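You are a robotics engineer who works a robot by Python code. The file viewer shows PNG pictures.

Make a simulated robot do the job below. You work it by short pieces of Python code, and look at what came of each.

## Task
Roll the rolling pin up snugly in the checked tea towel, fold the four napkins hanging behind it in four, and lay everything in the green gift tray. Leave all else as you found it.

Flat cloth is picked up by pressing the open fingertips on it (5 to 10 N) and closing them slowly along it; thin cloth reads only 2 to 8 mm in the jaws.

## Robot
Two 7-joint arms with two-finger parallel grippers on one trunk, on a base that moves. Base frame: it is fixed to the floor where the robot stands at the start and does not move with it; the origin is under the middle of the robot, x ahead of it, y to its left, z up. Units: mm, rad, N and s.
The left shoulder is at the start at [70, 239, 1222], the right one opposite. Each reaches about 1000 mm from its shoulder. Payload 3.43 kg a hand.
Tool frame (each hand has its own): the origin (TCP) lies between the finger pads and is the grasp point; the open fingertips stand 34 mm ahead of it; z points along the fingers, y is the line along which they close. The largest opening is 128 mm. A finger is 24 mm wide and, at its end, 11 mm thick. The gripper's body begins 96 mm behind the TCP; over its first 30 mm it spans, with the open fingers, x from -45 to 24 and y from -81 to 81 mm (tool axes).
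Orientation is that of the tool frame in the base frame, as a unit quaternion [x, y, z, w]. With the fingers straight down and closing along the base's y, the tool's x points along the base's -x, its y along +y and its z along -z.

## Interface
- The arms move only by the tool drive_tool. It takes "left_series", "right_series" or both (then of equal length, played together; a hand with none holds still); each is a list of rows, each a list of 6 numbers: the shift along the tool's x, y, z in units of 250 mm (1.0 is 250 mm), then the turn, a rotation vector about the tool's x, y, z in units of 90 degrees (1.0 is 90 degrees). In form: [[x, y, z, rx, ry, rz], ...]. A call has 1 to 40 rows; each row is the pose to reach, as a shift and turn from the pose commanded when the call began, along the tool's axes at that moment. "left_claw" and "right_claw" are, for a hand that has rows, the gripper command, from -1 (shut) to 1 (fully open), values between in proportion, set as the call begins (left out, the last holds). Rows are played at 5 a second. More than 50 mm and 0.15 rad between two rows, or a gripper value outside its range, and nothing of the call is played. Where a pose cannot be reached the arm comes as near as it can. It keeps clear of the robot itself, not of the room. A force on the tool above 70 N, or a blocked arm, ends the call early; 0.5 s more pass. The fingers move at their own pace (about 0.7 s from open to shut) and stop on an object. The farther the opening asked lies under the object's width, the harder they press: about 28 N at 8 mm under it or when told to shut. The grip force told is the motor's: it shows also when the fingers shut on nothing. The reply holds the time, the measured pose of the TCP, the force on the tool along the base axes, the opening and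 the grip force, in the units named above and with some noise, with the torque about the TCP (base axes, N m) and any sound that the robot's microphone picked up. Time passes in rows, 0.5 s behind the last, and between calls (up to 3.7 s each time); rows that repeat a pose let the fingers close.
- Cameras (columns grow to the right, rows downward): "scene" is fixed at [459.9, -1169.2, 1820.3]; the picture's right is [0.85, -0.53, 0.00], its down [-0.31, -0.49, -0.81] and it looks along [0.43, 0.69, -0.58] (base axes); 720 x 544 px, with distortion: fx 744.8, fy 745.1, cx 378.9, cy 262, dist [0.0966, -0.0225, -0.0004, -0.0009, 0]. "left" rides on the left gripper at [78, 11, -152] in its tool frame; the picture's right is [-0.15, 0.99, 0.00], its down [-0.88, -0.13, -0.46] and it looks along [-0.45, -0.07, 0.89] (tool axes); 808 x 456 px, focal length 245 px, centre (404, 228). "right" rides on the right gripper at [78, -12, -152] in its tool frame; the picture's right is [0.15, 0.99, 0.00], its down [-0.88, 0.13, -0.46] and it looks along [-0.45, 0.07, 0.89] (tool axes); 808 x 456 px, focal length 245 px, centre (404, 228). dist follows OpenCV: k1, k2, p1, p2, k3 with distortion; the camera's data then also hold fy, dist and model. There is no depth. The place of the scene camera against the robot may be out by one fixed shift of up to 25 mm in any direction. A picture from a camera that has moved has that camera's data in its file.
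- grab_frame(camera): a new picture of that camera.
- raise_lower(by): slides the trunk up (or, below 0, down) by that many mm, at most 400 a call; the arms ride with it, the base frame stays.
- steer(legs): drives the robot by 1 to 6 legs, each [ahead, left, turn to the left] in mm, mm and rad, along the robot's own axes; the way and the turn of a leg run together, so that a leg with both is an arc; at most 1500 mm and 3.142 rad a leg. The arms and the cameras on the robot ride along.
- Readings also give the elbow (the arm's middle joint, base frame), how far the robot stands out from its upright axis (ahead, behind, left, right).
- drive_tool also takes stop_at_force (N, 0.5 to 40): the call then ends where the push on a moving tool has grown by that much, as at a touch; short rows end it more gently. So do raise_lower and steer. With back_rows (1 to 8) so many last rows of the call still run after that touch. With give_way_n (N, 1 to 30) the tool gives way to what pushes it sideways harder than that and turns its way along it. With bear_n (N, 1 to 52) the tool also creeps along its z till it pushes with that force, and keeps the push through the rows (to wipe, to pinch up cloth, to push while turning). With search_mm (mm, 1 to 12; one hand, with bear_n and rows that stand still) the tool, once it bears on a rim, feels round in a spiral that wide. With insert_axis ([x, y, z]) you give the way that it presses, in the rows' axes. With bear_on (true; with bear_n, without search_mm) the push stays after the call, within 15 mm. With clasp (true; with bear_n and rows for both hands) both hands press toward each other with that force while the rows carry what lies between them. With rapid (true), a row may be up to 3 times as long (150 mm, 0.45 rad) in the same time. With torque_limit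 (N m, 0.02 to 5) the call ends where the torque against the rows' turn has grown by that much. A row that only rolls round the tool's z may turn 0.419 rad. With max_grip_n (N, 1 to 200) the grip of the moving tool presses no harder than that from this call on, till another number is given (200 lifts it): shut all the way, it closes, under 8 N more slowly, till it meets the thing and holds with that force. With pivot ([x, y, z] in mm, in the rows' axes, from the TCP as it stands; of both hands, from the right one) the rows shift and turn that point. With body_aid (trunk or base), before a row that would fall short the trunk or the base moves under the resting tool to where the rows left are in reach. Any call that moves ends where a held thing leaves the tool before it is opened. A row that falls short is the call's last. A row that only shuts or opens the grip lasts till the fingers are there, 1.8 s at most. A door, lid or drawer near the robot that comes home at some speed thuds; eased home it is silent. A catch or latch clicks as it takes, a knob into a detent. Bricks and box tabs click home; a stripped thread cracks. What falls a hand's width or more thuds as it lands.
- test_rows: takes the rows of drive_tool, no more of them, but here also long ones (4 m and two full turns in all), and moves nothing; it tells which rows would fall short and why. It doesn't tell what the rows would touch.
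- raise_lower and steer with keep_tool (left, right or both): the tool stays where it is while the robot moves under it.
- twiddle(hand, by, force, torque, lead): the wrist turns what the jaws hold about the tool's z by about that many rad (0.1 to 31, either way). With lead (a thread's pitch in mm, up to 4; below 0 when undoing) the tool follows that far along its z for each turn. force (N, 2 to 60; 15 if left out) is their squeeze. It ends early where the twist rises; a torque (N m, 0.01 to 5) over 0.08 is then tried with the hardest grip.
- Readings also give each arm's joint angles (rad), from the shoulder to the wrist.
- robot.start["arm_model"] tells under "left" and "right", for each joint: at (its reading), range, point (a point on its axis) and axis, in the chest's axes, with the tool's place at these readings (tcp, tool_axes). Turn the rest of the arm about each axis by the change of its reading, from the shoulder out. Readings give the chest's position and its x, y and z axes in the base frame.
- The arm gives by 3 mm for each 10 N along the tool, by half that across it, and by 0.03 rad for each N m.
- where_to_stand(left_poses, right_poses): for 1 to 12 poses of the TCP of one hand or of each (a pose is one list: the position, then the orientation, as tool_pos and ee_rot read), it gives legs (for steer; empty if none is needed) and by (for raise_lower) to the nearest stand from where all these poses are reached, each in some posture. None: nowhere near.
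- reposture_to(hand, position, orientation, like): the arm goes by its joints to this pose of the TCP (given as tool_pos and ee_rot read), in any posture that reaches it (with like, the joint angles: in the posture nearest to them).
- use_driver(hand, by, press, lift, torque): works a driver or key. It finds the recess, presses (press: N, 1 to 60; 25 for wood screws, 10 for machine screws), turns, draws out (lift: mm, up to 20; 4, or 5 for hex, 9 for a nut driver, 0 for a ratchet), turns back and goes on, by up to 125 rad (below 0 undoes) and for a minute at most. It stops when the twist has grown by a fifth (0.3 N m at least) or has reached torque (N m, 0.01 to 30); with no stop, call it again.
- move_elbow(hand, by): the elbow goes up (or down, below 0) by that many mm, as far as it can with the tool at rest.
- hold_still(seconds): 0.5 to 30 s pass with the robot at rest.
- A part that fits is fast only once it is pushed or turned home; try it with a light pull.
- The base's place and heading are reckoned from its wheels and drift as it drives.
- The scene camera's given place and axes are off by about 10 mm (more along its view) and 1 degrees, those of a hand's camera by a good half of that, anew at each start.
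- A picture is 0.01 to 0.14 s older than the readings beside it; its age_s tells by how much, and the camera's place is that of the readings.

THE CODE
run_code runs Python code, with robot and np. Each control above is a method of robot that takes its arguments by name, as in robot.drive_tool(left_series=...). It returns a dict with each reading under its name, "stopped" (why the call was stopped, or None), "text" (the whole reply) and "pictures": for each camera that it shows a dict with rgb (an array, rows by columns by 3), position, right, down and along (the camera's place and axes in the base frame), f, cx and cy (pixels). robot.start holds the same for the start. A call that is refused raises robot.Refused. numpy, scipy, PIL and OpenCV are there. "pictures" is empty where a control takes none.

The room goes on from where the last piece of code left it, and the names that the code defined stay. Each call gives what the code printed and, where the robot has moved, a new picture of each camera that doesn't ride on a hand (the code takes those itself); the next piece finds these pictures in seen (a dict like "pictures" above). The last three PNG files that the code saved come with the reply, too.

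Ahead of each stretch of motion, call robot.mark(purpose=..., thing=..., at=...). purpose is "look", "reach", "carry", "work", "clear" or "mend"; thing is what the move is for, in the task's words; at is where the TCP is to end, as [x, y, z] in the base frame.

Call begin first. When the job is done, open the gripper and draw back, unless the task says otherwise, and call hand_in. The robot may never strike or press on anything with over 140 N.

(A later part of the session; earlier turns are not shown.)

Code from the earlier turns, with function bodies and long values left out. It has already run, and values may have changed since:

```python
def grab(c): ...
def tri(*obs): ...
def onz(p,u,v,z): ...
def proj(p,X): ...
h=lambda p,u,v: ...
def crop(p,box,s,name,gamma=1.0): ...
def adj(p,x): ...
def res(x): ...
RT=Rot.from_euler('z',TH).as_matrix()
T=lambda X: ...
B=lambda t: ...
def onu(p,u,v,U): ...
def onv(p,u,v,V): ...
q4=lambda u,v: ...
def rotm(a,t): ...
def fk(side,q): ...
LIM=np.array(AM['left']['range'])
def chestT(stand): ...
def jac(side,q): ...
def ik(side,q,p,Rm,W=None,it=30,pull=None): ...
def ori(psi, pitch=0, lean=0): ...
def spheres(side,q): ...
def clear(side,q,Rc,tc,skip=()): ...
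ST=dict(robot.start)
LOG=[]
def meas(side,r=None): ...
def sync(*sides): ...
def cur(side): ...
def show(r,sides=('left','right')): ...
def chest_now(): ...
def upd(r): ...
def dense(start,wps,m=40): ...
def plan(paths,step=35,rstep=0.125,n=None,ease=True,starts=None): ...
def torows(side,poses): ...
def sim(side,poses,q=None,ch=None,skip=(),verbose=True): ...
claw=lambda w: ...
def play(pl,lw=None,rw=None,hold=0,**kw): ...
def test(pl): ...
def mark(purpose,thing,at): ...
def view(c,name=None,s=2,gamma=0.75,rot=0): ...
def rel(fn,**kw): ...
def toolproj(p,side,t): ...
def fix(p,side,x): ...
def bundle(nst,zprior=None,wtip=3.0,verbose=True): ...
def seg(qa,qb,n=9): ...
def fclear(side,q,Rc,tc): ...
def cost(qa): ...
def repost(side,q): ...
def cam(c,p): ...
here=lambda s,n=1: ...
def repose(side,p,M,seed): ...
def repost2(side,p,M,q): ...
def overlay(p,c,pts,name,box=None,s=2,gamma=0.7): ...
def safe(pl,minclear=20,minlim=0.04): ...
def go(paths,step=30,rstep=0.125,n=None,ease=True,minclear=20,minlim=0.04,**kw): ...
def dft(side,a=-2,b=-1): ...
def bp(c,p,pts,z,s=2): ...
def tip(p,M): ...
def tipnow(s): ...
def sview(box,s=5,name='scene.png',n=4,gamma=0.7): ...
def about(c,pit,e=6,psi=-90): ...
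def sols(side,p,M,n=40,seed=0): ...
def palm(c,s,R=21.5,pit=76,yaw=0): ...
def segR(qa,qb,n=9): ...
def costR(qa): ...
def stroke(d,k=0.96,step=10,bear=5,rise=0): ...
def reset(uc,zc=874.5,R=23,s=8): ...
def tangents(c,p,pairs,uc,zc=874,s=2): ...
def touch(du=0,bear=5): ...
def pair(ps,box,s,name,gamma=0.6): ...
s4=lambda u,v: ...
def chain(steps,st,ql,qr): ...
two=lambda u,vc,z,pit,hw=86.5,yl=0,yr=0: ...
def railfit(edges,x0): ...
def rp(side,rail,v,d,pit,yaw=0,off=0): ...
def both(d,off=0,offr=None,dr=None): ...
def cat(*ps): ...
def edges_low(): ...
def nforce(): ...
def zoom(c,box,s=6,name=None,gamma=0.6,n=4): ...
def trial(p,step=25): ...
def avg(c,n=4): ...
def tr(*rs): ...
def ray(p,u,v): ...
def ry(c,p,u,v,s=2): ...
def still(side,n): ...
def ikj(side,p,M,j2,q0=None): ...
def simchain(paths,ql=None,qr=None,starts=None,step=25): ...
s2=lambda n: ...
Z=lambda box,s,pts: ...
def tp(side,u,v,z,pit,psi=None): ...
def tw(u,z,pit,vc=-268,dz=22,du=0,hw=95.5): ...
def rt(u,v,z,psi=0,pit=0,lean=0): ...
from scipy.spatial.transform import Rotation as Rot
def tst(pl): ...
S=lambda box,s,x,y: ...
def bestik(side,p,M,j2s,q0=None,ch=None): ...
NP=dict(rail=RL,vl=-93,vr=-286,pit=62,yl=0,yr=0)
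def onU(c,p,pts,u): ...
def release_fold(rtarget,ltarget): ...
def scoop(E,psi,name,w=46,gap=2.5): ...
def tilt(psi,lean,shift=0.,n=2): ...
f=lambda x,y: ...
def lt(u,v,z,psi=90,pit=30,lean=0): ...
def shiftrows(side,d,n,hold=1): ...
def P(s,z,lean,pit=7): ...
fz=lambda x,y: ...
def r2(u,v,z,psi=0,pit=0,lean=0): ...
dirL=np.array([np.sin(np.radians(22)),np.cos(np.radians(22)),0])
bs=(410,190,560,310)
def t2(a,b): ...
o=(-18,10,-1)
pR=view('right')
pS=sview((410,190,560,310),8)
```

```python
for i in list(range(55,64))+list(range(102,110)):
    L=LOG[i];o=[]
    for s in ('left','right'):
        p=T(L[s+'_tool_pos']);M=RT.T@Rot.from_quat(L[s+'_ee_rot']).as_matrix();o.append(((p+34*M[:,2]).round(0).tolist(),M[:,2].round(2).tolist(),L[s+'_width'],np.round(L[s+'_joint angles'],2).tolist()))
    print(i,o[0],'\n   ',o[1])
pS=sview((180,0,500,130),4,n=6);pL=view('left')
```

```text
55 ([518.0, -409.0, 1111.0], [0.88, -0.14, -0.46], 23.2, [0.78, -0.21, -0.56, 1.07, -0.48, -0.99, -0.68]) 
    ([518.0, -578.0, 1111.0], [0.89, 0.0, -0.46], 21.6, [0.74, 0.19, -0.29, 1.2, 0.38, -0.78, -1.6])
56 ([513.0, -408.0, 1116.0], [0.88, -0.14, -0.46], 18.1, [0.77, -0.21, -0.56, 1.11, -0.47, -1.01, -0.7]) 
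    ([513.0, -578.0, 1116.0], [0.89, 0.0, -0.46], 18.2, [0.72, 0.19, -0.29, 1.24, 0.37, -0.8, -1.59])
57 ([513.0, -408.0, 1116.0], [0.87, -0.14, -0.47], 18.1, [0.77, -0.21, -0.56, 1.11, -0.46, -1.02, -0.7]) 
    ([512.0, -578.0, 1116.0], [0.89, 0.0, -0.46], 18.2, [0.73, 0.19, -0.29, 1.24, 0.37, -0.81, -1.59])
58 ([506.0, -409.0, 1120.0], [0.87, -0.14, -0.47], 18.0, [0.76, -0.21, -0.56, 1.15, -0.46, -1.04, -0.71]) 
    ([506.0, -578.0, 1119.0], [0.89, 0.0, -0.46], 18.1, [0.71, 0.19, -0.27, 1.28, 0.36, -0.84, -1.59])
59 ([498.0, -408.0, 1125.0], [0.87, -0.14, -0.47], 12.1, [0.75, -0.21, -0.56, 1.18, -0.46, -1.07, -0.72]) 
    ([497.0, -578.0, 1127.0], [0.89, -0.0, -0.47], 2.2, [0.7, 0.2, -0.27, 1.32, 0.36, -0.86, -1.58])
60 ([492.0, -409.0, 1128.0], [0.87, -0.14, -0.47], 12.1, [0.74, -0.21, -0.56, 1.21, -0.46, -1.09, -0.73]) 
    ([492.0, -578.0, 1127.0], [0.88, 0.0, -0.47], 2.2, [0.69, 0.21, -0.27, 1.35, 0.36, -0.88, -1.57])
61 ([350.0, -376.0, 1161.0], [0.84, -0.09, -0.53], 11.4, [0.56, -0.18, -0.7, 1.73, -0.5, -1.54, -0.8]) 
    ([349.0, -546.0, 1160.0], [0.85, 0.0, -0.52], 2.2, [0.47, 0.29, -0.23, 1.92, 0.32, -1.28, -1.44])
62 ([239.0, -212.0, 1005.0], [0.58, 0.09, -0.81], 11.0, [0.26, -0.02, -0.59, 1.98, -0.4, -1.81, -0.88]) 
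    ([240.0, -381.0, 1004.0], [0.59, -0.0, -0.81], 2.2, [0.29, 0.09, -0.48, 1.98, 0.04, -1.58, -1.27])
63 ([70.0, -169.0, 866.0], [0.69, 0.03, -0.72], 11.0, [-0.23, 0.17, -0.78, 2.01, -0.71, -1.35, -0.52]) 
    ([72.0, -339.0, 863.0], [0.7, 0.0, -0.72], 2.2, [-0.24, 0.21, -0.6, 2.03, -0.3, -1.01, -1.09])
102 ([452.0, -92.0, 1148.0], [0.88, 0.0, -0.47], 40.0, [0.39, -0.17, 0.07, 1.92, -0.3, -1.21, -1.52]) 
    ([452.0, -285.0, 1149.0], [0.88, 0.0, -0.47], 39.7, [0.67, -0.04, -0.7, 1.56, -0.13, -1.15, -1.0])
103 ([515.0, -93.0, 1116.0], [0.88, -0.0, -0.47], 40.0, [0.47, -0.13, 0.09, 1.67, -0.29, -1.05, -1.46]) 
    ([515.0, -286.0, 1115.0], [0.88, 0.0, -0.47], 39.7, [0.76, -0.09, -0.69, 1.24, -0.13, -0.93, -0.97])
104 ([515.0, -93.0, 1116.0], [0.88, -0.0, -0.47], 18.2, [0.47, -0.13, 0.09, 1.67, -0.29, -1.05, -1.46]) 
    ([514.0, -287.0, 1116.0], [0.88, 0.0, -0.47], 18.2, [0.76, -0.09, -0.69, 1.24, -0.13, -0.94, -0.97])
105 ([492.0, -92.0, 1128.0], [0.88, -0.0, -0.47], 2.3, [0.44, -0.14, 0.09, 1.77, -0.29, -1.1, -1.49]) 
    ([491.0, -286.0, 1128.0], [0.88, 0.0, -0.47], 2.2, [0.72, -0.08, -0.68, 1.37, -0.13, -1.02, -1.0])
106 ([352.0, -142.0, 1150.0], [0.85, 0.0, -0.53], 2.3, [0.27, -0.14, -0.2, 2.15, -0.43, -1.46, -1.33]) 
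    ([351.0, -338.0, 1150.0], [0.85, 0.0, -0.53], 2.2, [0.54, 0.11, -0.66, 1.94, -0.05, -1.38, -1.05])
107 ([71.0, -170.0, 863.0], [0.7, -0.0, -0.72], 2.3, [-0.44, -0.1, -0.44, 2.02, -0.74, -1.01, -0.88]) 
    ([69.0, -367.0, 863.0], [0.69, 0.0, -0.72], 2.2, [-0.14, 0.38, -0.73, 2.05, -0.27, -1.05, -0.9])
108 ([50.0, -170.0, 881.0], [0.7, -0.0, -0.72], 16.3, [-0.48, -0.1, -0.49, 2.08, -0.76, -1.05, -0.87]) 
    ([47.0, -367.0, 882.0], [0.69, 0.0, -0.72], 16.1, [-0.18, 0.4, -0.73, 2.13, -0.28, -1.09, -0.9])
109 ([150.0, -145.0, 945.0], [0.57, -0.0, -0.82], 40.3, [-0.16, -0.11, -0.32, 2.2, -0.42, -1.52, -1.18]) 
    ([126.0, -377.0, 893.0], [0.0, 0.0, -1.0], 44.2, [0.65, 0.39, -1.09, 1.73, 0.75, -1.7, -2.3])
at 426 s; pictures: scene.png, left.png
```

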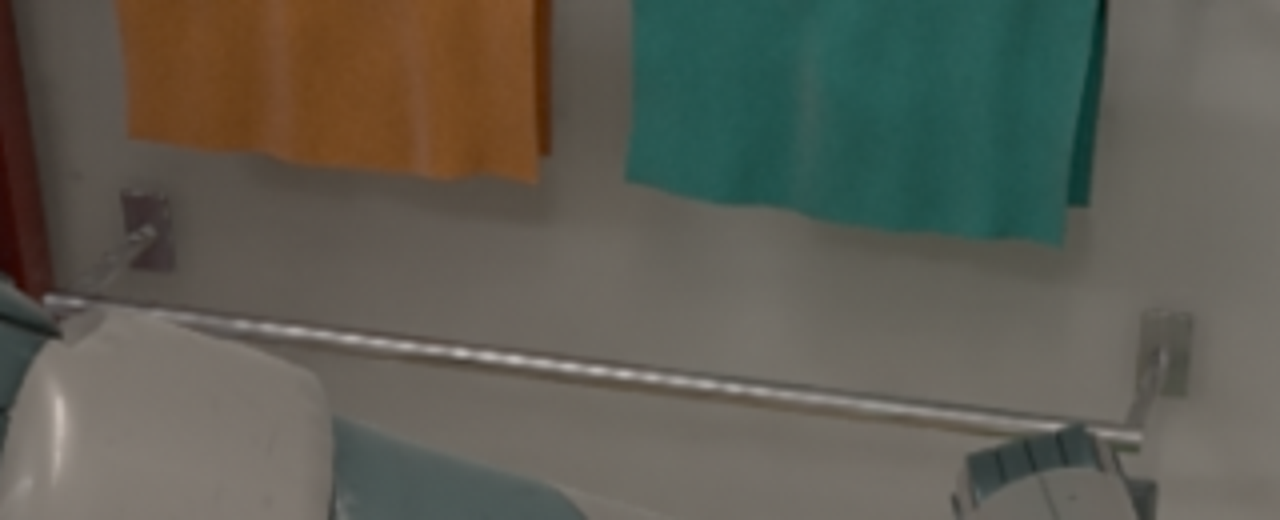

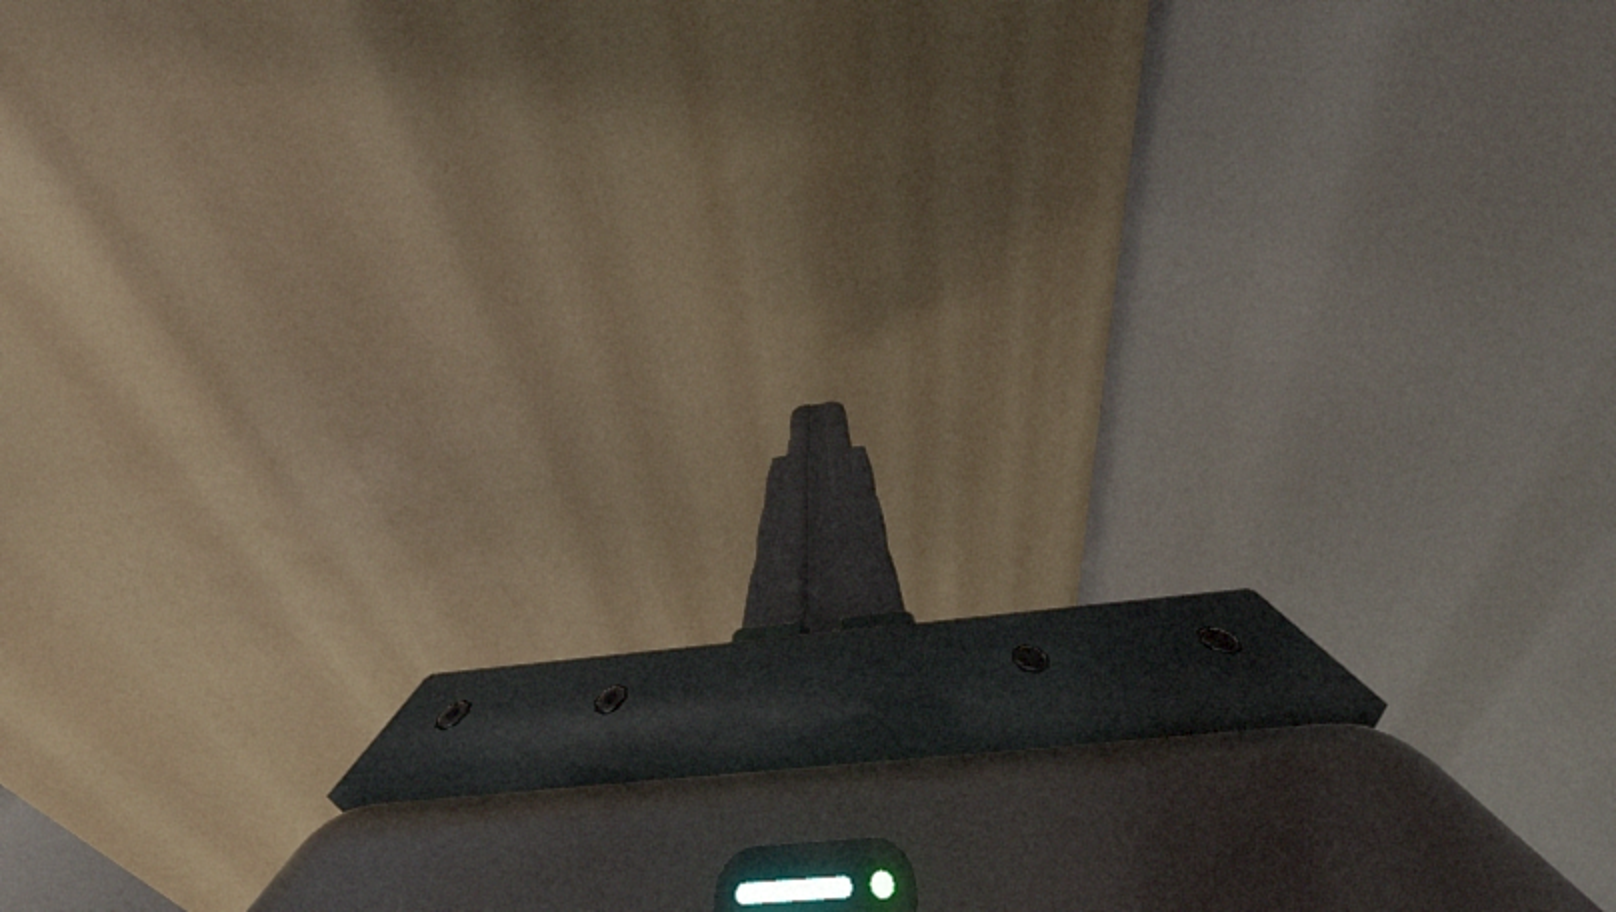

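```python
NP=dict(rail=(545,1350),vl=-398,vr=-590,pit=62,yl=-8,yr=0)
def chain(*ws): return {s:sum([w[s] for w in ws],[]) for s in ws[0]}
app={'left':[lt(370,-250,1080,90,38,-3),lt(420,-350,1290,90,56,-7)],'right':[r2(320,-670,1070,-45,30,-0),lt(410,-605,1290,-82,56,0)]}
W=chain(app,both(-60,0))
pl=plan(W,step=35);print(len(pl['left']));print(safe(pl,0,0))
full=chain(W,both(12,0),both(-15,0),two(400,-480,1385,60,96,-8),two(340,-380,1200,52,96,-4),two(400,-268,1003,46,96),two(330,-268,976,45,96),two(260,-268,945,45,96),two(200,-268,905,44,96),two(162,-268,874,44,96),two(140,-268,863,44,96))
for s in ('left','right'):
    q=np.array(ST[s+'_joint angles']);st=cur(s)
    for w in full[s]:
        p=plan({s:[w]},step=25,starts={s:st})[s];q=sim(s,p,q=q,skip=('napk',));st=w
```

```text
18
 sim left 18 q [ 1.03 -0.32 -0.36  1.37 -0.38 -1.46 -1.05] elb [  86. -178. 1275.] err 0.0 lim 0.08 (43, 'up', 'shA')
 sim right 18 q [ 1.18  0.49 -0.7   1.45  0.66 -1.14 -1.18] elb [ -23. -684. 1334.] err 0.0 lim 0.52 (98, 'up', 'rwall')
True
 sim left 8 q [ 0.49 -0.16 -0.31  1.75 -0.28 -1.66 -1.12] elb [ -29.  -82. 1102.] err 0 lim 0.24 (42, 'up', 'shA')
 sim left 11 q [ 0.78 -0.28 -0.4   1.68 -0.39 -1.63 -1.1 ] elb [  40. -152. 1191.] err 0 lim 0.12 (66, 'up', 'shA')
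 sim left 6 q [ 1.03 -0.32 -0.36  1.37 -0.38 -1.46 -1.05] elb [  86. -178. 1275.] err 0 lim 0.08 (73, 'up', 'shB')
 sim left 4 q [ 1.08 -0.29 -0.33  1.12 -0.35 -1.25 -1.01] elb [ 103. -168. 1295.] err 0 lim 0.09 (63, 'up', 'shB')
 sim left 2 q [ 1.06 -0.3  -0.34  1.22 -0.36 -1.33 -1.02] elb [  96. -171. 1286.] err 0 lim 0.1 (64, 'up', 'shB')
 sim left 7 q [ 0.92 -0.36 -0.42  1.68 -0.43 -1.72 -1.11] elb [  56. -188. 1242.] err 0 lim 0.05 (68, 'up', 'shB')
 sim left 10 q [ 0.52 -0.2  -0.47  1.97 -0.44 -1.73 -1.11] elb [ -27. -104. 1112.] err 0 lim 0.05 (81, 'up', 'shA')
 sim left 11 q [ 0.36  0.01 -0.32  1.7  -0.29 -1.35 -1.04] elb [ -59.   -2. 1068.] err 0 lim 0.22 (10, 'up', 'shA')
 sim left 4 q [ 0.21  0.   -0.36  1.84 -0.35 -1.37 -1.01] elb [-120.    9. 1045.] err 0 lim 0.41 (18, 'up', 'shA')
 sim left 5 q [ 0.04  0.   -0.42  1.94 -0.43 -1.34 -0.96] elb [-187.   22. 1032.] err 0 lim 0.41 (48, 'fore', 'shA')
 sim left 4 q [-0.09  0.01 -0.46  1.96 -0.51 -1.27 -0.9 ] elb [-245.   35. 1029.] err 0 lim 0.41 (81, 'fore', 'shA')
 sim left 2 q [-0.18  0.01 -0.49  1.94 -0.58 -1.18 -0.83] elb [-283.   45. 1032.] err 0 lim 0.41 (59, 'body', 'table')
 sim left 1 q [-0.23  0.01 -0.5   1.94 -0.62 -1.15 -0.8 ] elb [-303.   49. 1034.] err 0 lim 0.41 (48, 'body', 'table')
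 sim right 7 q [ 1.07  0.65 -1.17  1.51  0.67 -1.5  -1.81] elb [ -79. -723. 1298.] err 0 lim 0.51 (107, 'up', 'rwall')
 sim right 11 q [ 1.02  0.66 -0.73  1.7   0.69 -1.19 -1.21] elb [ -91. -732. 1295.] err 0 lim 0.52 (98, 'up', 'rwall')
 sim right 6 q [ 1.18  0.49 -0.7   1.45  0.66 -1.14 -1.18] elb [ -23. -684. 1334.] err 0 lim 0.82 (111, 'up', 'rwall')
 sim right 4 q [ 1.22  0.38 -0.73  1.15  0.65 -0.97 -1.29] elb [   9. -644. 1342.] err 0 lim 0.78 (149, 'body', 'wall')
 sim right 2 q [ 1.2   0.42 -0.72  1.27  0.65 -1.04 -1.24] elb [  -3. -660. 1337.] err 0 lim 0.8 (161, 'body', 'wall')
 sim right 7 q [ 1.11  0.61 -0.67  1.8   0.68 -1.34 -1.04] elb [ -65. -722. 1321.] err 0 lim 0.66 (116, 'up', 'rwall')
 sim right 10 q [ 0.84  0.54 -0.81  1.98  0.43 -1.4  -0.84] elb [ -96. -685. 1221.] err 0 lim 0.53 (117, 'up', 'rwall')
 sim right 11 q [ 0.74  0.24 -0.98  1.49  0.19 -1.13 -0.8 ] elb [ -67. -561. 1157.] err 0 lim 0.55 (159, 'up', 'rwall')
 sim right 4 q [ 0.62  0.32 -1.    1.68  0.13 -1.2  -0.74] elb [-116. -583. 1129.] err 0 lim 0.65 (156, 'up', 'counter')
 sim right 5 q [ 0.48  0.39 -1.02  1.83  0.03 -1.21 -0.68] elb [-171. -600. 1105.] err 0 lim 0.69 (127, 'body', 'table')
 sim right 4 q [ 0.36  0.44 -1.05  1.89 -0.07 -1.19 -0.63] elb [-221. -608. 1090.] err 0 lim 0.62 (90, 'body', 'table')
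 sim right 2 q [ 0.28  0.46 -1.07  1.9  -0.15 -1.14 -0.58] elb [-256. -611. 1081.] err 0 lim 0.62 (59, 'body', 'table')
 sim right 1 q [ 0.23  0.48 -1.07  1.91 -0.2  -1.13 -0.56] elb [-275. -613. 1079.] err 0 lim 0.6 (48, 'body', 'table')
at 426 s; pictures: scene
```

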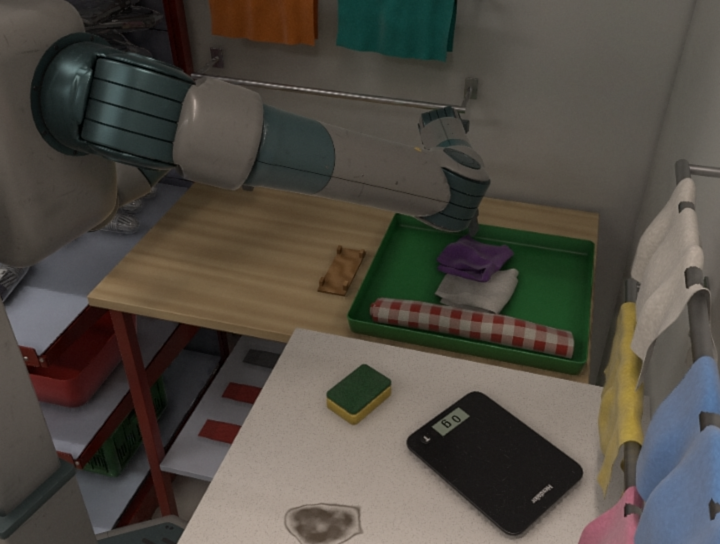

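```python
NP=dict(rail=(545,1350),vl=-100,vr=-292,pit=62,yl=0,yr=0)
app={'left':[lt(385,-190,1080,90,38,0),lt(425,-135,1290,90,56,0)],'right':[r2(320,-620,1070,-45,30,-0),lt(410,-360,1290,-82,56,0)]}
W=chain(app,both(-60,0))
pl=plan(W,step=35);print(len(pl['left']));print(safe(pl,0,0))
def lay(du,vc=-268): return [two(335+du,vc,1003,46,96),two(262+du,vc,976,45,96),two(190+du,vc,945,45,96),two(130+du,vc,905,44,96),two(92+du,vc,874,44,96),two(70+du,vc,863,44,96)]
full=chain(W,both(12,0),both(-15,0),two(420,-230,1385,60,96),two(380,-268,1220,52,96),*lay(70))
for s in ('left','right'):
    q=np.array(ST[s+'_joint angles']);st=cur(s)
    for w in full[s]:
        p=plan({s:[w]},step=25,starts={s:st})[s];q=sim(s,p,q=q,skip=('napk',));st=w
p,M=both(12,0)['left'][0]
for r in bestik('left',p,M,[-0.25,-0.19,-0.1,0],q0=[0.9,-0.15,0,1.5,-0.2,-1.4,-1.4]):print(r)
```

```text
19
 sim left 19 q [ 0.88  0.06 -0.15  1.88 -0.17 -1.71 -1.33] elb [ 113.  -13. 1210.] err 0.0 lim 0.21 (18, 'up', 'shA')
 sim right 19 q [ 1.21  0.03 -0.86  1.49  0.26 -1.41 -0.84] elb [  60. -504. 1326.] err 0.0 lim 0.43 (110, 'up', 'rwall')
True
 sim left 8 q [ 0.49 -0.08 -0.26  1.79 -0.26 -1.69 -1.17] elb [ -19.  -49. 1098.] err 0 lim 0.3 (33, 'up', 'shA')
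 sim left 10 q [ 0.7  -0.   -0.22  2.02 -0.25 -1.8  -1.28] elb [  60.  -30. 1152.] err 0 lim 0.21 (18, 'up', 'shA')
 sim left 6 q [ 0.88  0.06 -0.15  1.88 -0.17 -1.71 -1.33] elb [ 113.  -13. 1210.] err 0 lim 0.22 (19, 'up', 'shA')
 sim left 4 q [ 0.89  0.07 -0.13  1.66 -0.15 -1.5  -1.31] elb [ 117.   -8. 1214.] err 0 lim 0.33 (25, 'up', 'shB')
 sim left 2 q [ 0.88  0.07 -0.14  1.75 -0.16 -1.58 -1.31] elb [ 115.  -10. 1211.] err 0 lim 0.43 (26, 'up', 'shB')
 sim left 6 q [ 0.87 -0.01 -0.22  2.05 -0.25 -1.92 -1.32] elb [ 103.  -44. 1205.] err 0 lim 0.09 (29, 'up', 'shB')
 sim left 8 q [ 0.57 -0.05 -0.31  2.05 -0.32 -1.79 -1.21] elb [  11.  -43. 1116.] err 0 lim 0.09 (26, 'up', 'shA')
 sim left 10 q [ 0.36 -0.   -0.3   1.69 -0.29 -1.34 -1.06] elb [ -58.   -7. 1069.] err 0 lim 0.24 (8, 'up', 'shA')
 sim left 5 q [ 0.21 -0.01 -0.35  1.84 -0.35 -1.36 -1.03] elb [-121.    4. 1045.] err 0 lim 0.39 (18, 'up', 'shA')
 sim left 5 q [ 0.04 -0.01 -0.4   1.94 -0.44 -1.33 -0.98] elb [-191.   17. 1032.] err 0 lim 0.39 (51, 'fore', 'shA')
 sim left 4 q [-0.1  -0.01 -0.44  1.96 -0.51 -1.26 -0.92] elb [-249.   30. 1029.] err 0 lim 0.39 (85, 'fore', 'shA')
 sim left 2 q [-0.19 -0.01 -0.47  1.94 -0.58 -1.17 -0.85] elb [-287.   39. 1032.] err 0 lim 0.39 (59, 'body', 'table')
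 sim left 1 q [-0.24 -0.01 -0.49  1.94 -0.62 -1.14 -0.82] elb [-307.   44. 1035.] err 0 lim 0.4 (48, 'body', 'table')
 sim right 8 q [ 1.07  0.59 -1.18  1.56  0.64 -1.57 -1.73] elb [ -62. -703. 1290.] err 0 lim 0.44 (110, 'up', 'rwall')
 sim right 15 q [ 1.05  0.26 -0.89  1.8   0.35 -1.51 -0.92] elb [   7. -589. 1268.] err 0 lim 0.43 (136, 'up', 'rwall')
 sim right 7 q [ 1.21  0.03 -0.86  1.49  0.26 -1.41 -0.84] elb [  60. -504. 1326.] err 0 lim 0.43 (212, 'body', 'wall')
 sim right 4 q [ 1.23 -0.03 -0.87  1.2   0.25 -1.18 -0.88] elb [  68. -476. 1336.] err 0 lim 0.37 (149, 'body', 'wall')
 sim right 2 q [ 1.22 -0.   -0.87  1.32  0.25 -1.27 -0.87] elb [  65. -488. 1330.] err 0 lim 0.38 (161, 'body', 'wall')
 sim right 6 q [ 1.16  0.14 -0.82  1.77  0.32 -1.61 -0.82] elb [  43. -548. 1309.] err 0 lim 0.4 (183, 'body', 'wall')
 sim right 8 q [ 0.92  0.27 -0.87  1.86  0.3  -1.52 -0.81] elb [ -23. -589. 1221.] err 0 lim 0.4 (248, 'up', 'counter')
 sim right 10 q [ 0.74  0.23 -0.97  1.47  0.2  -1.12 -0.81] elb [ -64. -558. 1158.] err 0 lim 0.51 (183, 'body', 'table')
 sim right 5 q [ 0.61  0.31 -0.99  1.67  0.13 -1.19 -0.75] elb [-115. -581. 1128.] err 0 lim 0.64 (155, 'up', 'counter')
 sim right 5 q [ 0.48  0.38 -1.01  1.83  0.02 -1.21 -0.69] elb [-173. -598. 1104.] err 0 lim 0.69 (127, 'body', 'table')
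 sim right 4 q [ 0.36  0.43 -1.04  1.89 -0.07 -1.19 -0.64] elb [-223. -607. 1088.] err 0 lim 0.62 (90, 'body', 'table')
 sim right 2 q [ 0.27  0.46 -1.06  1.9  -0.16 -1.14 -0.59] elb [-258. -609. 1080.] err 0 lim 0.62 (59, 'body', 'table')
 sim right 1 q [ 0.23  0.47 -1.06  1.91 -0.2  -1.12 -0.57] elb [-277. -611. 1077.] err 0 lim 0.6 (48, 'body', 'table')
([0.91, -0.25, 0.25, 1.66, -0.39, -1.39, -1.7], [85.0, -129.0, 1227.0], (40, 'cam', 'shB'), 0.0)
([0.9, -0.19, 0.18, 1.66, -0.35, -1.42, -1.63], [91.0, -107.0, 1220.0], (40, 'cam', 'shB'), 0.0)
([0.88, -0.1, 0.07, 1.66, -0.29, -1.45, -1.52], [100.0, -74.0, 1213.0], (40, 'cam', 'shB'), 0.0)
([0.88, -0.0, -0.05, 1.66, -0.21, -1.48, -1.4], [110.0, -36.0, 1212.0], (33, 'up', 'shB'), 0.0)
at 426 s; pictures: scene
```

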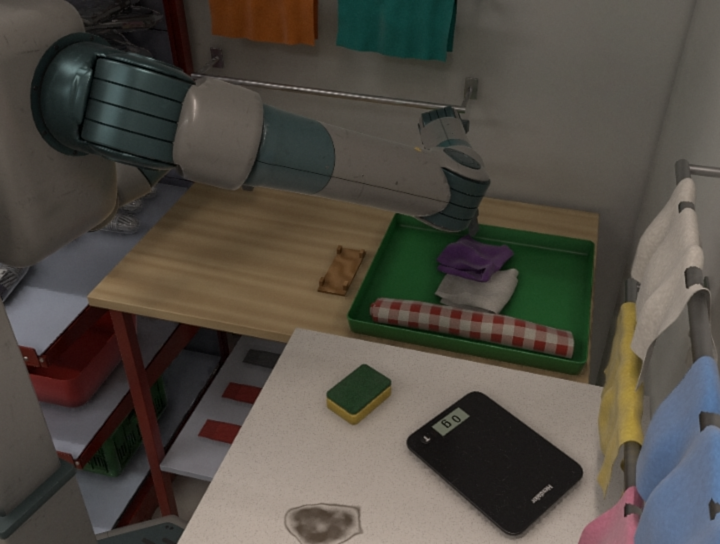

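```python
p,M=both(-60,0)['left'][0]
q1,e,c,er=ikj('left',p,M,-0.19,q0=[0.9,-0.19,0.18,1.8,-0.35,-1.6,-1.63]);print(q1.round(2),e,c,er)
Rc,tc=chest_now();q0=np.array(ST['left_joint angles'])
for t in np.linspace(0,1,11):
    q=q0+(q1-q0)*t;o=fk('left',q);tp_=Rc@(o[0]+34*o[1][:,2])+tc
    print(round(t,1),tp_.round(0),clear('left',q,Rc,tc,skip=('napk',)))
q=q1;st=(p,M)
for w in full['left'][3:]:
    pp=plan({'left':[w]},step=25,starts={'left':st})['left'];q=sim('left',pp,q=q,skip=('napk',));st=w
```

```text
[ 0.87 -0.19  0.1   1.88 -0.36 -1.63 -1.63] [  85. -108. 1212.] (40, 'cam', 'shB') 0.0
0.0 [ 369. -197.  927.] (40, 'up', 'shA')
0.1 [ 397. -196.  972.] (44, 'up', 'shA')
0.2 [ 421. -193. 1018.] (48, 'up', 'shA')
0.3 [ 442. -188. 1065.] (54, 'up', 'shA')
0.4 [ 460. -181. 1112.] (61, 'up', 'shA')
0.5 [ 474. -171. 1158.] (69, 'up', 'shA')
0.6 [ 484. -160. 1205.] (77, 'up', 'shA')
0.7 [ 491. -147. 1250.] (75, 'up', 'shB')
0.8 [ 494. -133. 1294.] (68, 'cam', 'brB')
0.9 [ 495. -117. 1337.] (54, 'cam', 'shB')
1.0 [ 492. -100. 1378.] (40, 'cam', 'shB')
 sim left 4 q [ 0.89 -0.15  0.13  1.66 -0.33 -1.43 -1.58] elb [  95.  -94. 1217.] err 0 lim 0.22 (40, 'cam', 'shB')
 sim left 2 q [ 0.88 -0.17  0.12  1.75 -0.34 -1.51 -1.6 ] elb [  90.  -99. 1214.] err 0 lim 0.23 (40, 'cam', 'shB')
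 sim left 6 q [ 0.84 -0.28  0.01  2.05 -0.48 -1.8  -1.64] elb [  61. -143. 1206.] err 0 lim 0.13 (43, 'cam', 'shB')
 sim left 8 q [ 0.52 -0.33 -0.07  2.05 -0.51 -1.65 -1.54] elb [ -43. -145. 1123.] err 0 lim 0.07 (77, 'cam', 'shB')
 sim left 10 q [ 0.32 -0.26 -0.01  1.69 -0.42 -1.22 -1.37] elb [ -99.  -99. 1076.] err 0 lim 0.07 (106, 'up', 'shA')
 sim left 5 q [ 0.15 -0.29 -0.06  1.84 -0.46 -1.22 -1.37] elb [-170.  -98. 1058.] err 0 lim 0.11 (111, 'up', 'shA')
 sim left 5 q [-0.04 -0.31 -0.12  1.94 -0.5  -1.15 -1.35] elb [-248.  -91. 1051.] err 0 lim 0.09 (112, 'cam', 'shA')
 sim left 4 q [-0.2  -0.32 -0.15  1.96 -0.54 -1.05 -1.3 ] elb [-310.  -81. 1055.] err 0 lim 0.08 (90, 'body', 'table')
 sim left 2 q [-0.3  -0.32 -0.17  1.94 -0.58 -0.94 -1.24] elb [-349.  -73. 1062.] err 0 lim 0.08 (59, 'body', 'table')
 sim left 1 q [-0.35 -0.32 -0.18  1.94 -0.61 -0.9  -1.22] elb [-370.  -70. 1067.] err 0 lim 0.08 (48, 'body', 'table')
at 426 s; pictures: none, as the robot has not moved
```

```python
p,M=lt(400,-150,1260,90,56,0)
q1,e,c,er=ikj('left',p,M,-0.19,q0=[0.7,-0.19,0.0,2.0,-0.35,-1.7,-1.5]);print(q1.round(2),e,c,er)
for t in np.linspace(0,1,6):
    q=q0+(q1-q0)*t;o=fk('left',q);tp_=Rc@(o[0]+34*o[1][:,2])+tc
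    print(round(t,1),tp_.round(0),clear('left',q,Rc,tc,skip=('napk',)))
q=q1;st=(p,M)
for w in full['left'][2:5]:
    pp=plan({'left':[w]},step=25,starts={'left':st})['left'];q=sim('left',pp,q=q,skip=('napk',));st=w
```

```text
[ 0.59 -0.19 -0.12  2.06 -0.41 -1.7  -1.45] [   1.  -96. 1127.] (73, 'up', 'shA') 0.0
0.0 [ 369. -197.  927.] (40, 'up', 'shA')
0.2 [ 393. -200.  995.] (47, 'up', 'shA')
0.4 [ 408. -196. 1065.] (53, 'up', 'shA')
0.6 [ 414. -186. 1133.] (59, 'up', 'shA')
0.8 [ 411. -171. 1199.] (66, 'up', 'shA')
1.0 [ 400. -150. 1260.] (73, 'up', 'shA')
 sim left 8 q [ 0.87 -0.09  0.    1.88 -0.29 -1.67 -1.51] elb [  96.  -71. 1207.] err 0 lim 0.22 (40, 'cam', 'shB')
 sim left 4 q [ 0.88 -0.06  0.03  1.66 -0.26 -1.46 -1.48] elb [ 103.  -60. 1212.] err 0 lim 0.31 (40, 'cam', 'shB')
 sim left 2 q [ 0.87 -0.07  0.02  1.75 -0.27 -1.54 -1.49] elb [ 100.  -64. 1209.] err 0 lim 0.33 (40, 'cam', 'shB')
at 426 s; pictures: none, as the robot has not moved
```

```python
mark('reach','orange napkin',(525,-100,1360))
repost2('left',p,M,q1)
W=chain({'left':[lt(420,-138,1290,90,57,0),lt(450,-118,1335,90,60,0)],'right':[r2(325,-620,1080,-45,32,0),lt(420,-370,1295,-82,56,0)]},both(-60,0))
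go(W,step=38,lw=40,rw=40,max_grip_n=200)
pL=view('left');pR=view('right')
```

```text
t 427.3 stopped: stopped (left hand): the arm was blocked (forearm on something outside); the commanded pose is now the measured one {}
  left p [ 391.1 -143.9  997.3] z [ 0.53  0.1  -0.84] F [-1.3 -0.3 -0.9] w 0.0 g 20.3 elb [ -10.    6. 1093.] q [ 0.48  0.05 -0.32  1.54 -0.17 -1.55 -1.08] (-22, 'up', 'shA')
  right p [ 288.5 -706.1  982.5] z [ 0.26 -0.17 -0.95] F [ 0.4 -0.2  0.1] w 49.9 g 0.1 elb [-102. -730. 1277.] q [ 1.    0.69 -1.22  1.25  0.9  -1.21 -2.42] (106, 'up', 'rwall')
 base [-353. -175.    0.] -13.0 chest [-350. -176. 1458.] [-938.0, 2.0]
 sim left 22 q [ 0.89  0.14 -0.22  1.88 -0.1  -1.72 -1.23] elb [ 120.   15. 1216.] err 0.0 lim 0.2 (-26, 'up', 'shA')
 sim right 22 q [ 1.21  0.03 -0.86  1.49  0.25 -1.41 -0.84] elb [  60. -503. 1325.] err 0.0 lim 0.42 (109, 'up', 'rwall')
Traceback (most recent call last):
  File "code225", line 4, in <module>
    go(W,step=38,lw=40,rw=40,max_grip_n=200)
    ~~^^^^^^^^^^^^^^^^^^^^^^^^^^^^^^^^^^^^^^
  File "code31", line 16, in go
    if not safe(pl,minclear,minlim):raise Exception('not safe, nothing moved')
                                    ^^^^^^^^^^^^^^^^^^^^^^^^^^^^^^^^^^^^^^^^^^
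Exception: not safe, nothing moved
at 427 s; pictures: scene
```

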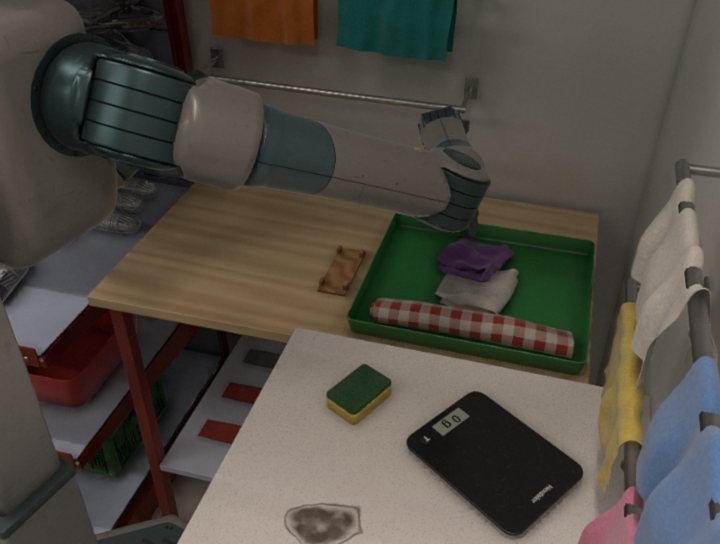

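```python
print(LOG[-1]['text'])
pL=view('left');pS=sview((0,0,260,330),4,n=6)
```

```text
clock: 427.3
left_tool_pos: [975.3, 310.4, 997.3]
left_ee_rot: [0.392, 0.876, 0.273, 0.062]
left_contact_force: [-0.8, -1.1, -0.9]
left_ft_torque: [0.23, -0.16, 0.05]
left_width: 0.0
left_grasp_force: 20.3
left_joint angles: [0.482, 0.052, -0.325, 1.545, -0.168, -1.55, -1.079]
left_elbow: [578.0, 150.0, 1093.0]
right_tool_pos: [1279.8, -173.2, 982.5]
right_ee_rot: [0.969, 0.188, 0.159, 0.004]
right_contact_force: [0.4, 0.1, 0.1]
right_ft_torque: [0.01, 0.04, 0.01]
right_width: 49.9
right_grasp_force: 0.1
right_joint angles: [1.0, 0.686, -1.22, 1.251, 0.902, -1.206, -2.417]
right_elbow: [1008.0, -455.0, 1277.0]
the left forearm leant on something, up to 45 N
trunk travel left (down, up): [-938.0, 2.0]
robot x, y, heading: [447.7, -215.4, 0.515]
stands out: [790.0, 300.0, 320.0, 570.0]
chest position: [450.8, -214.3, 1457.5]
chest axes: [[0.8698, 0.4933, -0.0038], [-0.4933, 0.8698, 0.0019], [0.0043, 0.0002, 1.0]]
stops so far: 2
stopped (left hand): the arm was blocked (forearm on something outside); the commanded pose is now the measured one
at 427 s; pictures: left.png, scene.png
```

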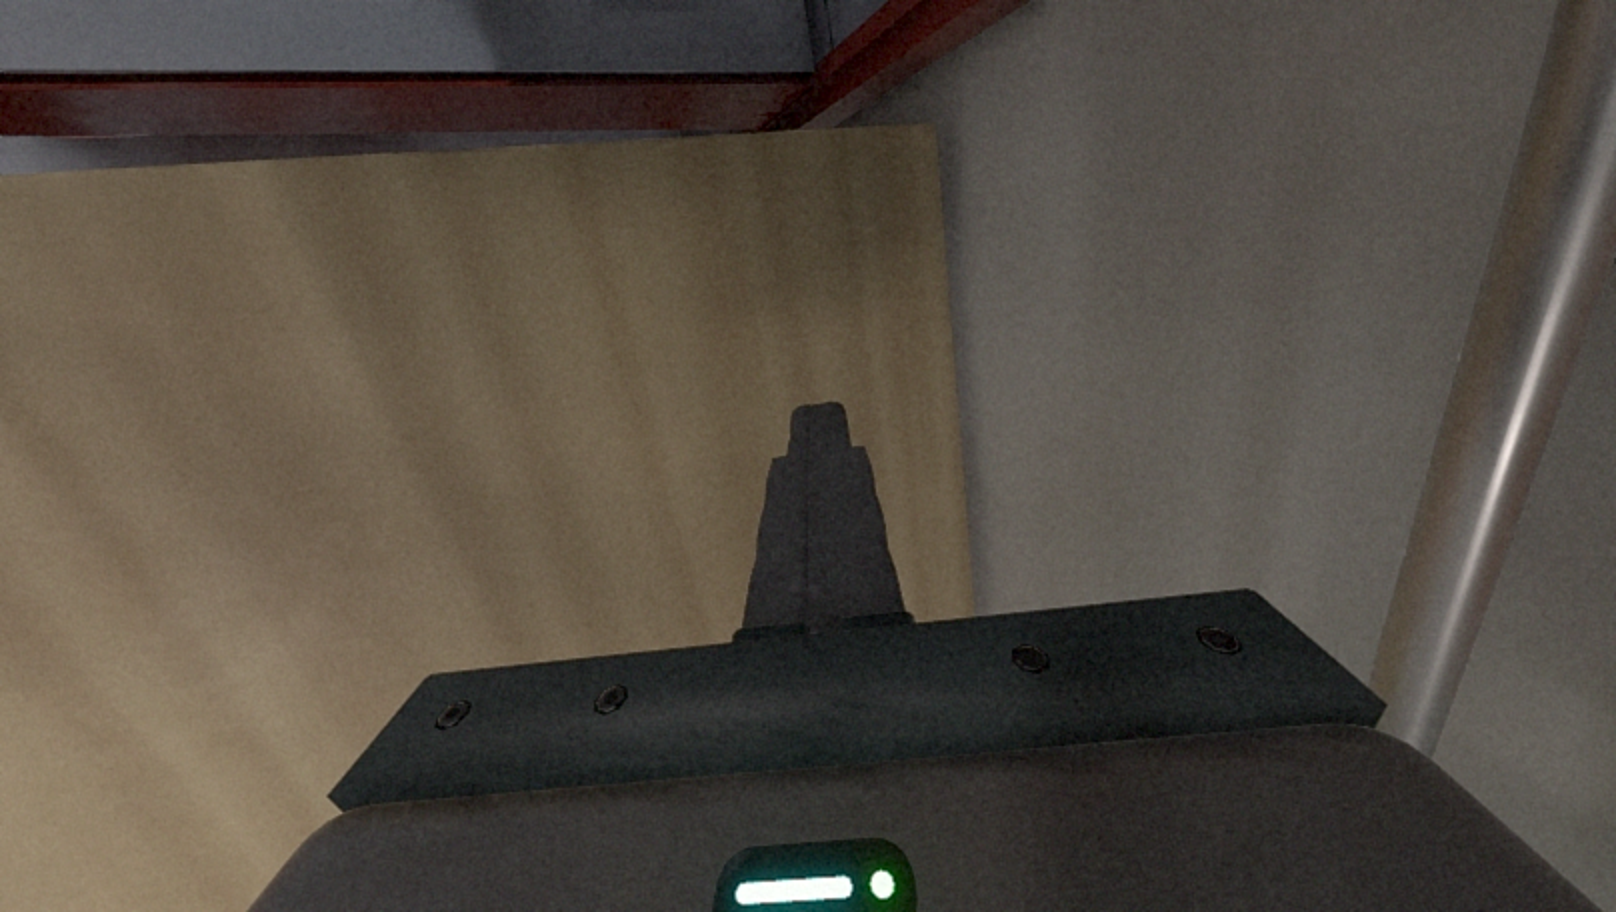

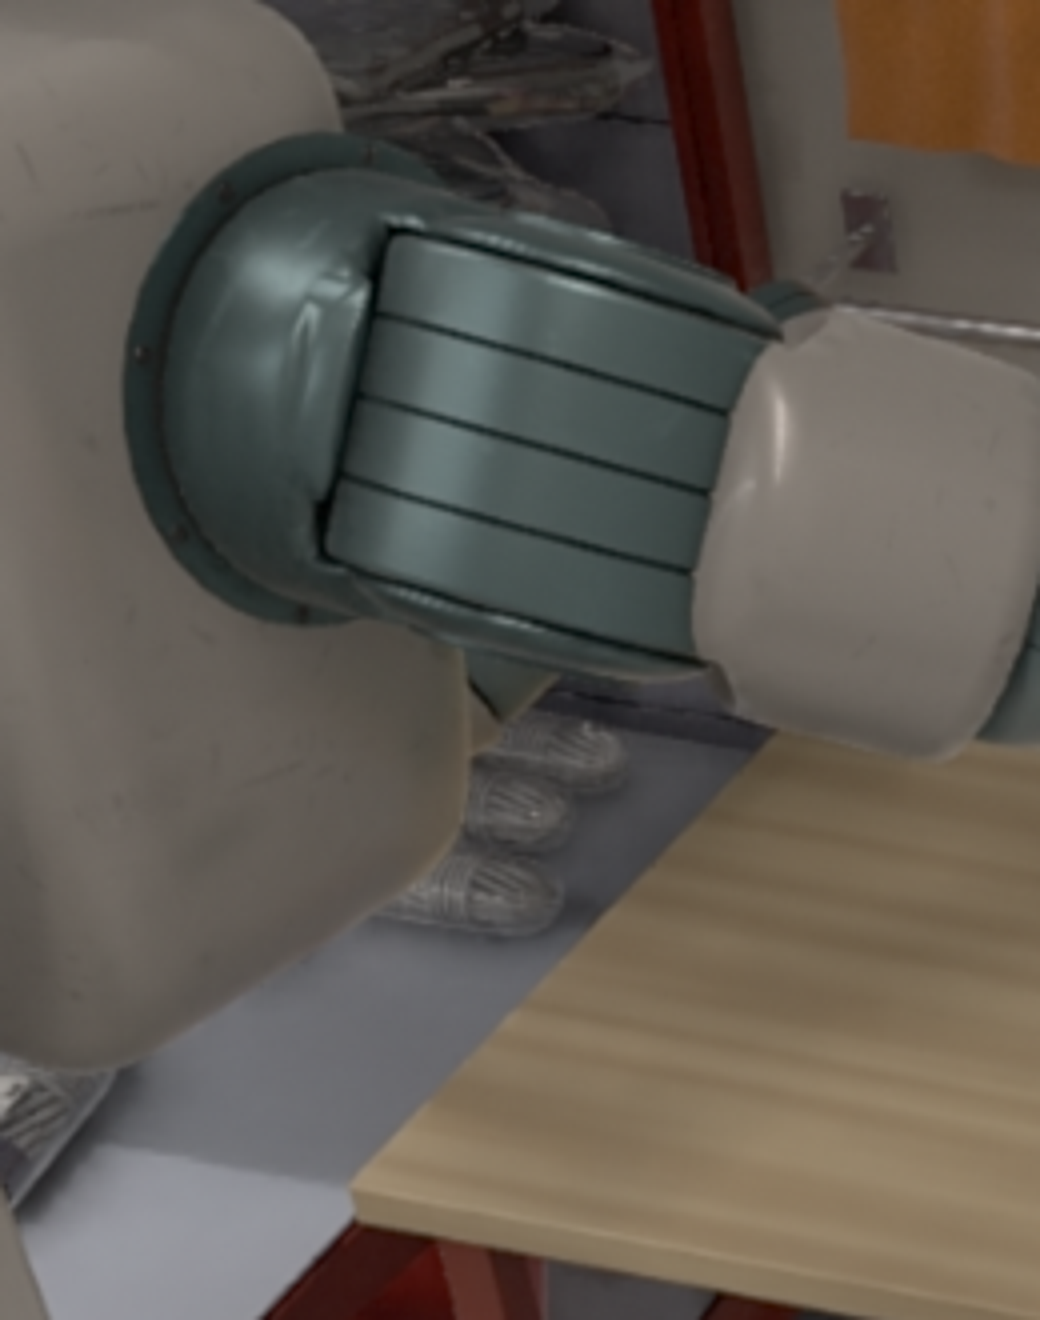

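```python
sync();Rc,tc=chest_now()
NP=dict(rail=(545,1350),vl=-100,vr=-292,pit=62,yl=12,yr=12)
q=np.array(ST['left_joint angles']);st=cur('left')
ret=[lt(402,-200,975,90,33,9),lt(400,-215,1060,90,42,12),lt(425,-150,1290,90,57,12)]
def lay(du,vc=-268,y=0): return [two(335+du,vc,1003,46,96,y,y),two(262+du,vc,976,45,96,y,y),two(190+du,vc,945,45,96,y,y),two(130+du,vc,905,44,96,y,y),two(92+du,vc,874,44,96,y,y),two(70+du,vc,863,44,96,y,y)]
rest=chain(both(-60,0),both(12,0),both(-15,0),two(420,-210,1385,60,96,12,12),two(380,-250,1220,52,96,12,12),*lay(70,-262,12))
pp=plan({'left':ret[:1]},step=8)['left'];qq=q
for x in pp:
    qq=sim('left',[x],q=qq)
for w in ret+rest['left']:
    pp=plan({'left':[w]},step=25,starts={'left':st})['left'];q=sim('left',pp,q=q,skip=('napk',));st=w
q=np.array(ST['right_joint angles']);st=cur('right')
for w in [r2(325,-620,1080,-45,32,0),lt(420,-370,1295,-82,56,8)]+rest['right']:
    pp=plan({'right':[w]},step=25,starts={'right':st})['right'];q=sim('right',pp,q=q,skip=('napk',));st=w
```

```text
sim left 1 q [ 0.49  0.04 -0.33  1.52 -0.18 -1.54 -1.07] elb [  -7.    0. 1095.] err 0 lim 0.44 (-17, 'up', 'shA')
 sim left 1 q [ 0.5   0.03 -0.34  1.51 -0.2  -1.55 -1.06] elb [  -7.   -6. 1097.] err 0 lim 0.43 (-11, 'up', 'shA')
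 sim left 1 q [ 0.5   0.02 -0.35  1.5  -0.21 -1.55 -1.04] elb [  -7.  -13. 1098.] err 0 lim 0.42 (-4, 'up', 'shA')
 sim left 1 q [ 0.51  0.   -0.36  1.49 -0.23 -1.55 -1.03] elb [  -6.  -19. 1099.] err 0 lim 0.4 (2, 'up', 'shA')
 sim left 1 q [ 0.51 -0.01 -0.36  1.47 -0.25 -1.55 -1.01] elb [  -6.  -26. 1100.] err 0 lim 0.39 (9, 'up', 'shA')
 sim left 1 q [ 0.52 -0.03 -0.37  1.46 -0.27 -1.56 -1.  ] elb [  -6.  -32. 1102.] err 0 lim 0.37 (15, 'up', 'shA')
 sim left 1 q [ 0.53 -0.04 -0.38  1.45 -0.28 -1.56 -0.98] elb [  -5.  -39. 1104.] err 0 lim 0.36 (22, 'up', 'shA')
 sim left 1 q [ 0.53 -0.05 -0.39  1.43 -0.3  -1.56 -0.97] elb [  -5.  -45. 1106.] err 0 lim 0.35 (28, 'up', 'shA')
 sim left 1 q [ 0.53 -0.06 -0.39  1.43 -0.31 -1.56 -0.96] elb [  -5.  -48. 1107.] err 0 lim 0.34 (31, 'up', 'shA')
 sim left 4 q [ 0.53 -0.06 -0.39  1.43 -0.31 -1.56 -0.96] elb [  -5.  -48. 1107.] err 0 lim 0.34 (-12, 'up', 'shA')
 sim left 5 q [ 0.56 -0.09 -0.47  1.57 -0.45 -1.66 -0.93] elb [  -1.  -62. 1113.] err 0 lim 0.32 (33, 'up', 'shA')
 sim left 11 q [ 0.76  0.   -0.42  1.9  -0.46 -1.86 -1.12] elb [  74.  -39. 1170.] err 0 lim 0.14 (30, 'up', 'shA')
 sim left 6 q [ 0.93  0.08 -0.31  1.79 -0.36 -1.78 -1.19] elb [ 123.  -15. 1226.] err 0 lim 0.15 (20, 'up', 'shB')
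 sim left 4 q [ 0.94  0.08 -0.3   1.57 -0.34 -1.57 -1.13] elb [ 128.  -12. 1232.] err 0 lim 0.26 (16, 'up', 'shB')
 sim left 2 q [ 0.93  0.08 -0.3   1.66 -0.34 -1.65 -1.15] elb [ 125.  -13. 1229.] err 0 lim 0.36 (18, 'up', 'shB')
 sim left 6 q [ 0.91  0.04 -0.36  1.98 -0.41 -1.99 -1.23] elb [ 115.  -31. 1218.] err 0 lim 0.01 (20, 'up', 'shB')
 sim left 8 q [ 0.63 -0.   -0.45  1.97 -0.47 -1.9  -1.09] elb [  33.  -33. 1130.] err 0 lim 0.02 (16, 'up', 'shA')
 sim left 10 q [ 0.45  0.02 -0.47  1.58 -0.45 -1.48 -0.86] elb [ -29.  -11. 1085.] err 0 lim 0.13 (-3, 'up', 'shA')
 sim left 5 q [ 0.3   0.02 -0.52  1.74 -0.51 -1.54 -0.83] elb [ -85.    2. 1057.] err 0 lim 0.42 (0, 'up', 'shA')
 sim left 5 q [ 0.15  0.03 -0.58  1.84 -0.6  -1.54 -0.77] elb [-146.   18. 1038.] err 0 lim 0.42 (38, 'up', 'shA')
 sim left 4 q [ 0.03  0.03 -0.63  1.86 -0.67 -1.51 -0.7 ] elb [-198.   31. 1030.] err 0 lim 0.43 (78, 'fore', 'shA')
 sim left 2 q [-0.05  0.04 -0.67  1.84 -0.73 -1.46 -0.62] elb [-231.   41. 1029.] err 0 lim 0.44 (55, 'body', 'table')
 sim left 1 q [-0.09  0.05 -0.69  1.84 -0.76 -1.44 -0.58] elb [-248.   46. 1029.] err 0 lim 0.45 (44, 'body', 'table')
 sim right 8 q [ 1.08  0.58 -1.19  1.57  0.61 -1.58 -1.72] elb [ -60. -702. 1292.] err 0 lim 0.42 (109, 'up', 'rwall')
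 sim right 14 q [ 1.04  0.31 -0.81  1.77  0.5  -1.37 -1.03] elb [  -5. -610. 1266.] err 0 lim 0.43 (137, 'up', 'rwall')
 sim right 7 q [ 1.17  0.1  -0.78  1.51  0.46 -1.25 -0.98] elb [  48. -533. 1312.] err 0 lim 0.5 (211, 'body', 'wall')
 sim right 4 q [ 1.2   0.03 -0.79  1.21  0.48 -1.05 -1.08] elb [  59. -504. 1324.] err 0 lim 0.43 (148, 'body', 'wall')
 sim right 2 q [ 1.19  0.06 -0.78  1.33  0.47 -1.13 -1.04] elb [  54. -516. 1318.] err 0 lim 0.45 (159, 'body', 'wall')
 sim right 6 q [ 1.13  0.18 -0.75  1.77  0.5  -1.45 -0.9 ] elb [  32. -564. 1298.] err 0 lim 0.47 (182, 'body', 'wall')
 sim right 8 q [ 0.88  0.31 -0.79  1.85  0.49 -1.35 -0.91] elb [ -39. -603. 1211.] err 0 lim 0.56 (235, 'up', 'rwall')
 sim right 10 q [ 0.71  0.27 -0.87  1.45  0.44 -0.96 -1.04] elb [ -80. -576. 1153.] err 0 lim 0.67 (180, 'up', 'counter')
 sim right 5 q [ 0.57  0.35 -0.87  1.66  0.36 -1.01 -0.96] elb [-136. -598. 1123.] err 0 lim 0.68 (150, 'up', 'counter')
 sim right 5 q [ 0.42  0.42 -0.88  1.82  0.26 -1.01 -0.9 ] elb [-198. -613. 1100.] err 0 lim 0.7 (126, 'body', 'table')
 sim right 4 q [ 0.28  0.47 -0.88  1.88  0.17 -0.96 -0.86] elb [-252. -619. 1086.] err 0 lim 0.63 (89, 'body', 'table')
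 sim right 2 q [ 0.19  0.49 -0.89  1.89  0.09 -0.9  -0.84] elb [-290. -619. 1079.] err 0 lim 0.63 (58, 'body', 'table')
 sim right 1 q [ 0.14  0.51 -0.88  1.9   0.05 -0.87 -0.83] elb [-311. -620. 1077.] err 0 lim 0.61 (47, 'body', 'table')
at 427 s; pictures: none, as the robot has not moved
```

```python
for w in [lt(400,-215,1000,90,34,0),lt(400,-230,1100,90,45,0),lt(400,-200,1250,90,56,0),lt(400,-260,1100,90,45,0)]:
    q=np.array(ST['left_joint angles']);q=sim('left',plan({'left':[w]},step=25)['left'],q=q)
    print([(j2,)+tuple(ikj('left',w[0],w[1],j2,q0=q)[1][1:].tolist()) for j2 in (-0.35,-0.3,-0.25,-0.2,-0.15,-0.1,-0.05,0)])
print([ (L['clock'],L['left_joint angles'][1:3]) for L in LOG[20:66:2]])
```

```text
sim left 5 q [ 0.51 -0.04 -0.35  1.55 -0.18 -1.54 -1.03] elb [ -10.  -37. 1100.] err 0 lim 0.36 (-15, 'up', 'shA')
[(-0.35, -145.0, 1112.0), (-0.3, -127.0, 1106.0), (-0.25, -110.0, 1102.0), (-0.2, -92.0, 1099.0), (-0.15, -75.0, 1098.0), (-0.1, -57.0, 1098.0), (-0.05, -40.0, 1100.0), (0, -22.0, 1103.0)]
 sim left 8 q [ 0.53 -0.05 -0.41  1.74 -0.29 -1.6  -1.02] elb [  -5.  -45. 1106.] err 0 lim 0.35 (-17, 'up', 'shA')
[(-0.35, -148.0, 1112.0), (-0.3, -131.0, 1108.0), (-0.25, -114.0, 1104.0), (-0.2, -96.0, 1102.0), (-0.15, -79.0, 1102.0), (-0.1, -61.0, 1103.0), (-0.05, -44.0, 1106.0), (0, -27.0, 1110.0)]
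 sim left 13 q [ 0.65 -0.01 -0.41  1.98 -0.31 -1.77 -1.1 ] elb [  40.  -39. 1137.] err 0 lim 0.24 (-20, 'up', 'shA')
[(-0.35, -157.0, 1137.0), (-0.3, -140.0, 1133.0), (-0.25, -122.0, 1130.0), (-0.2, -105.0, 1129.0), (-0.15, -87.0, 1129.0), (-0.1, -69.0, 1131.0), (-0.05, -51.0, 1134.0), (0, -33.0, 1139.0)]
 sim left 8 q [ 0.56 -0.1  -0.44  1.68 -0.32 -1.59 -0.99] elb [  -3.  -66. 1113.] err 0 lim 0.3 (-16, 'up', 'shA')
[(-0.35, -151.0, 1117.0), (-0.3, -135.0, 1113.0), (-0.25, -118.0, 1111.0), (-0.2, -101.0, 1110.0), (-0.15, -84.0, 1110.0), (-0.1, -67.0, 1113.0), (-0.05, -50.0, 1117.0), (0, -33.0, 1123.0)]
[(62.9, [-0.059, -0.106]), (67.7, [-0.045, -0.08]), (71.7, [-0.066, -0.269]), (76.4, [-0.066, -0.269]), (79.9, [-0.066, -0.269]), (88.8, [-0.066, -0.267]), (92.8, [-0.066, -0.267]), (96.9, [-0.066, -0.267]), (101.9, [-0.066, -0.267]), (104.4, [-0.066, -0.267]), (109.7, [-0.066, -0.267]), (112.7, [-0.066, -0.267]), (118.3, [-0.066, -0.269]), (122.0, [-0.066, -0.269]), (130.4, [-0.065, -0.267]), (132.8, [-0.065, -0.267]), (137.4, [-0.113, -0.456]), (143.5, [-0.206, -0.559]), (147.6, [-0.206, -0.56]), (150.5, [-0.206, -0.562]), (156.0, [-0.206, -0.565]), (165.4, [-0.017, -0.593]), (171.9, [0.161, -0.806])]
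at 427 s; pictures: none, as the robot has not moved
```

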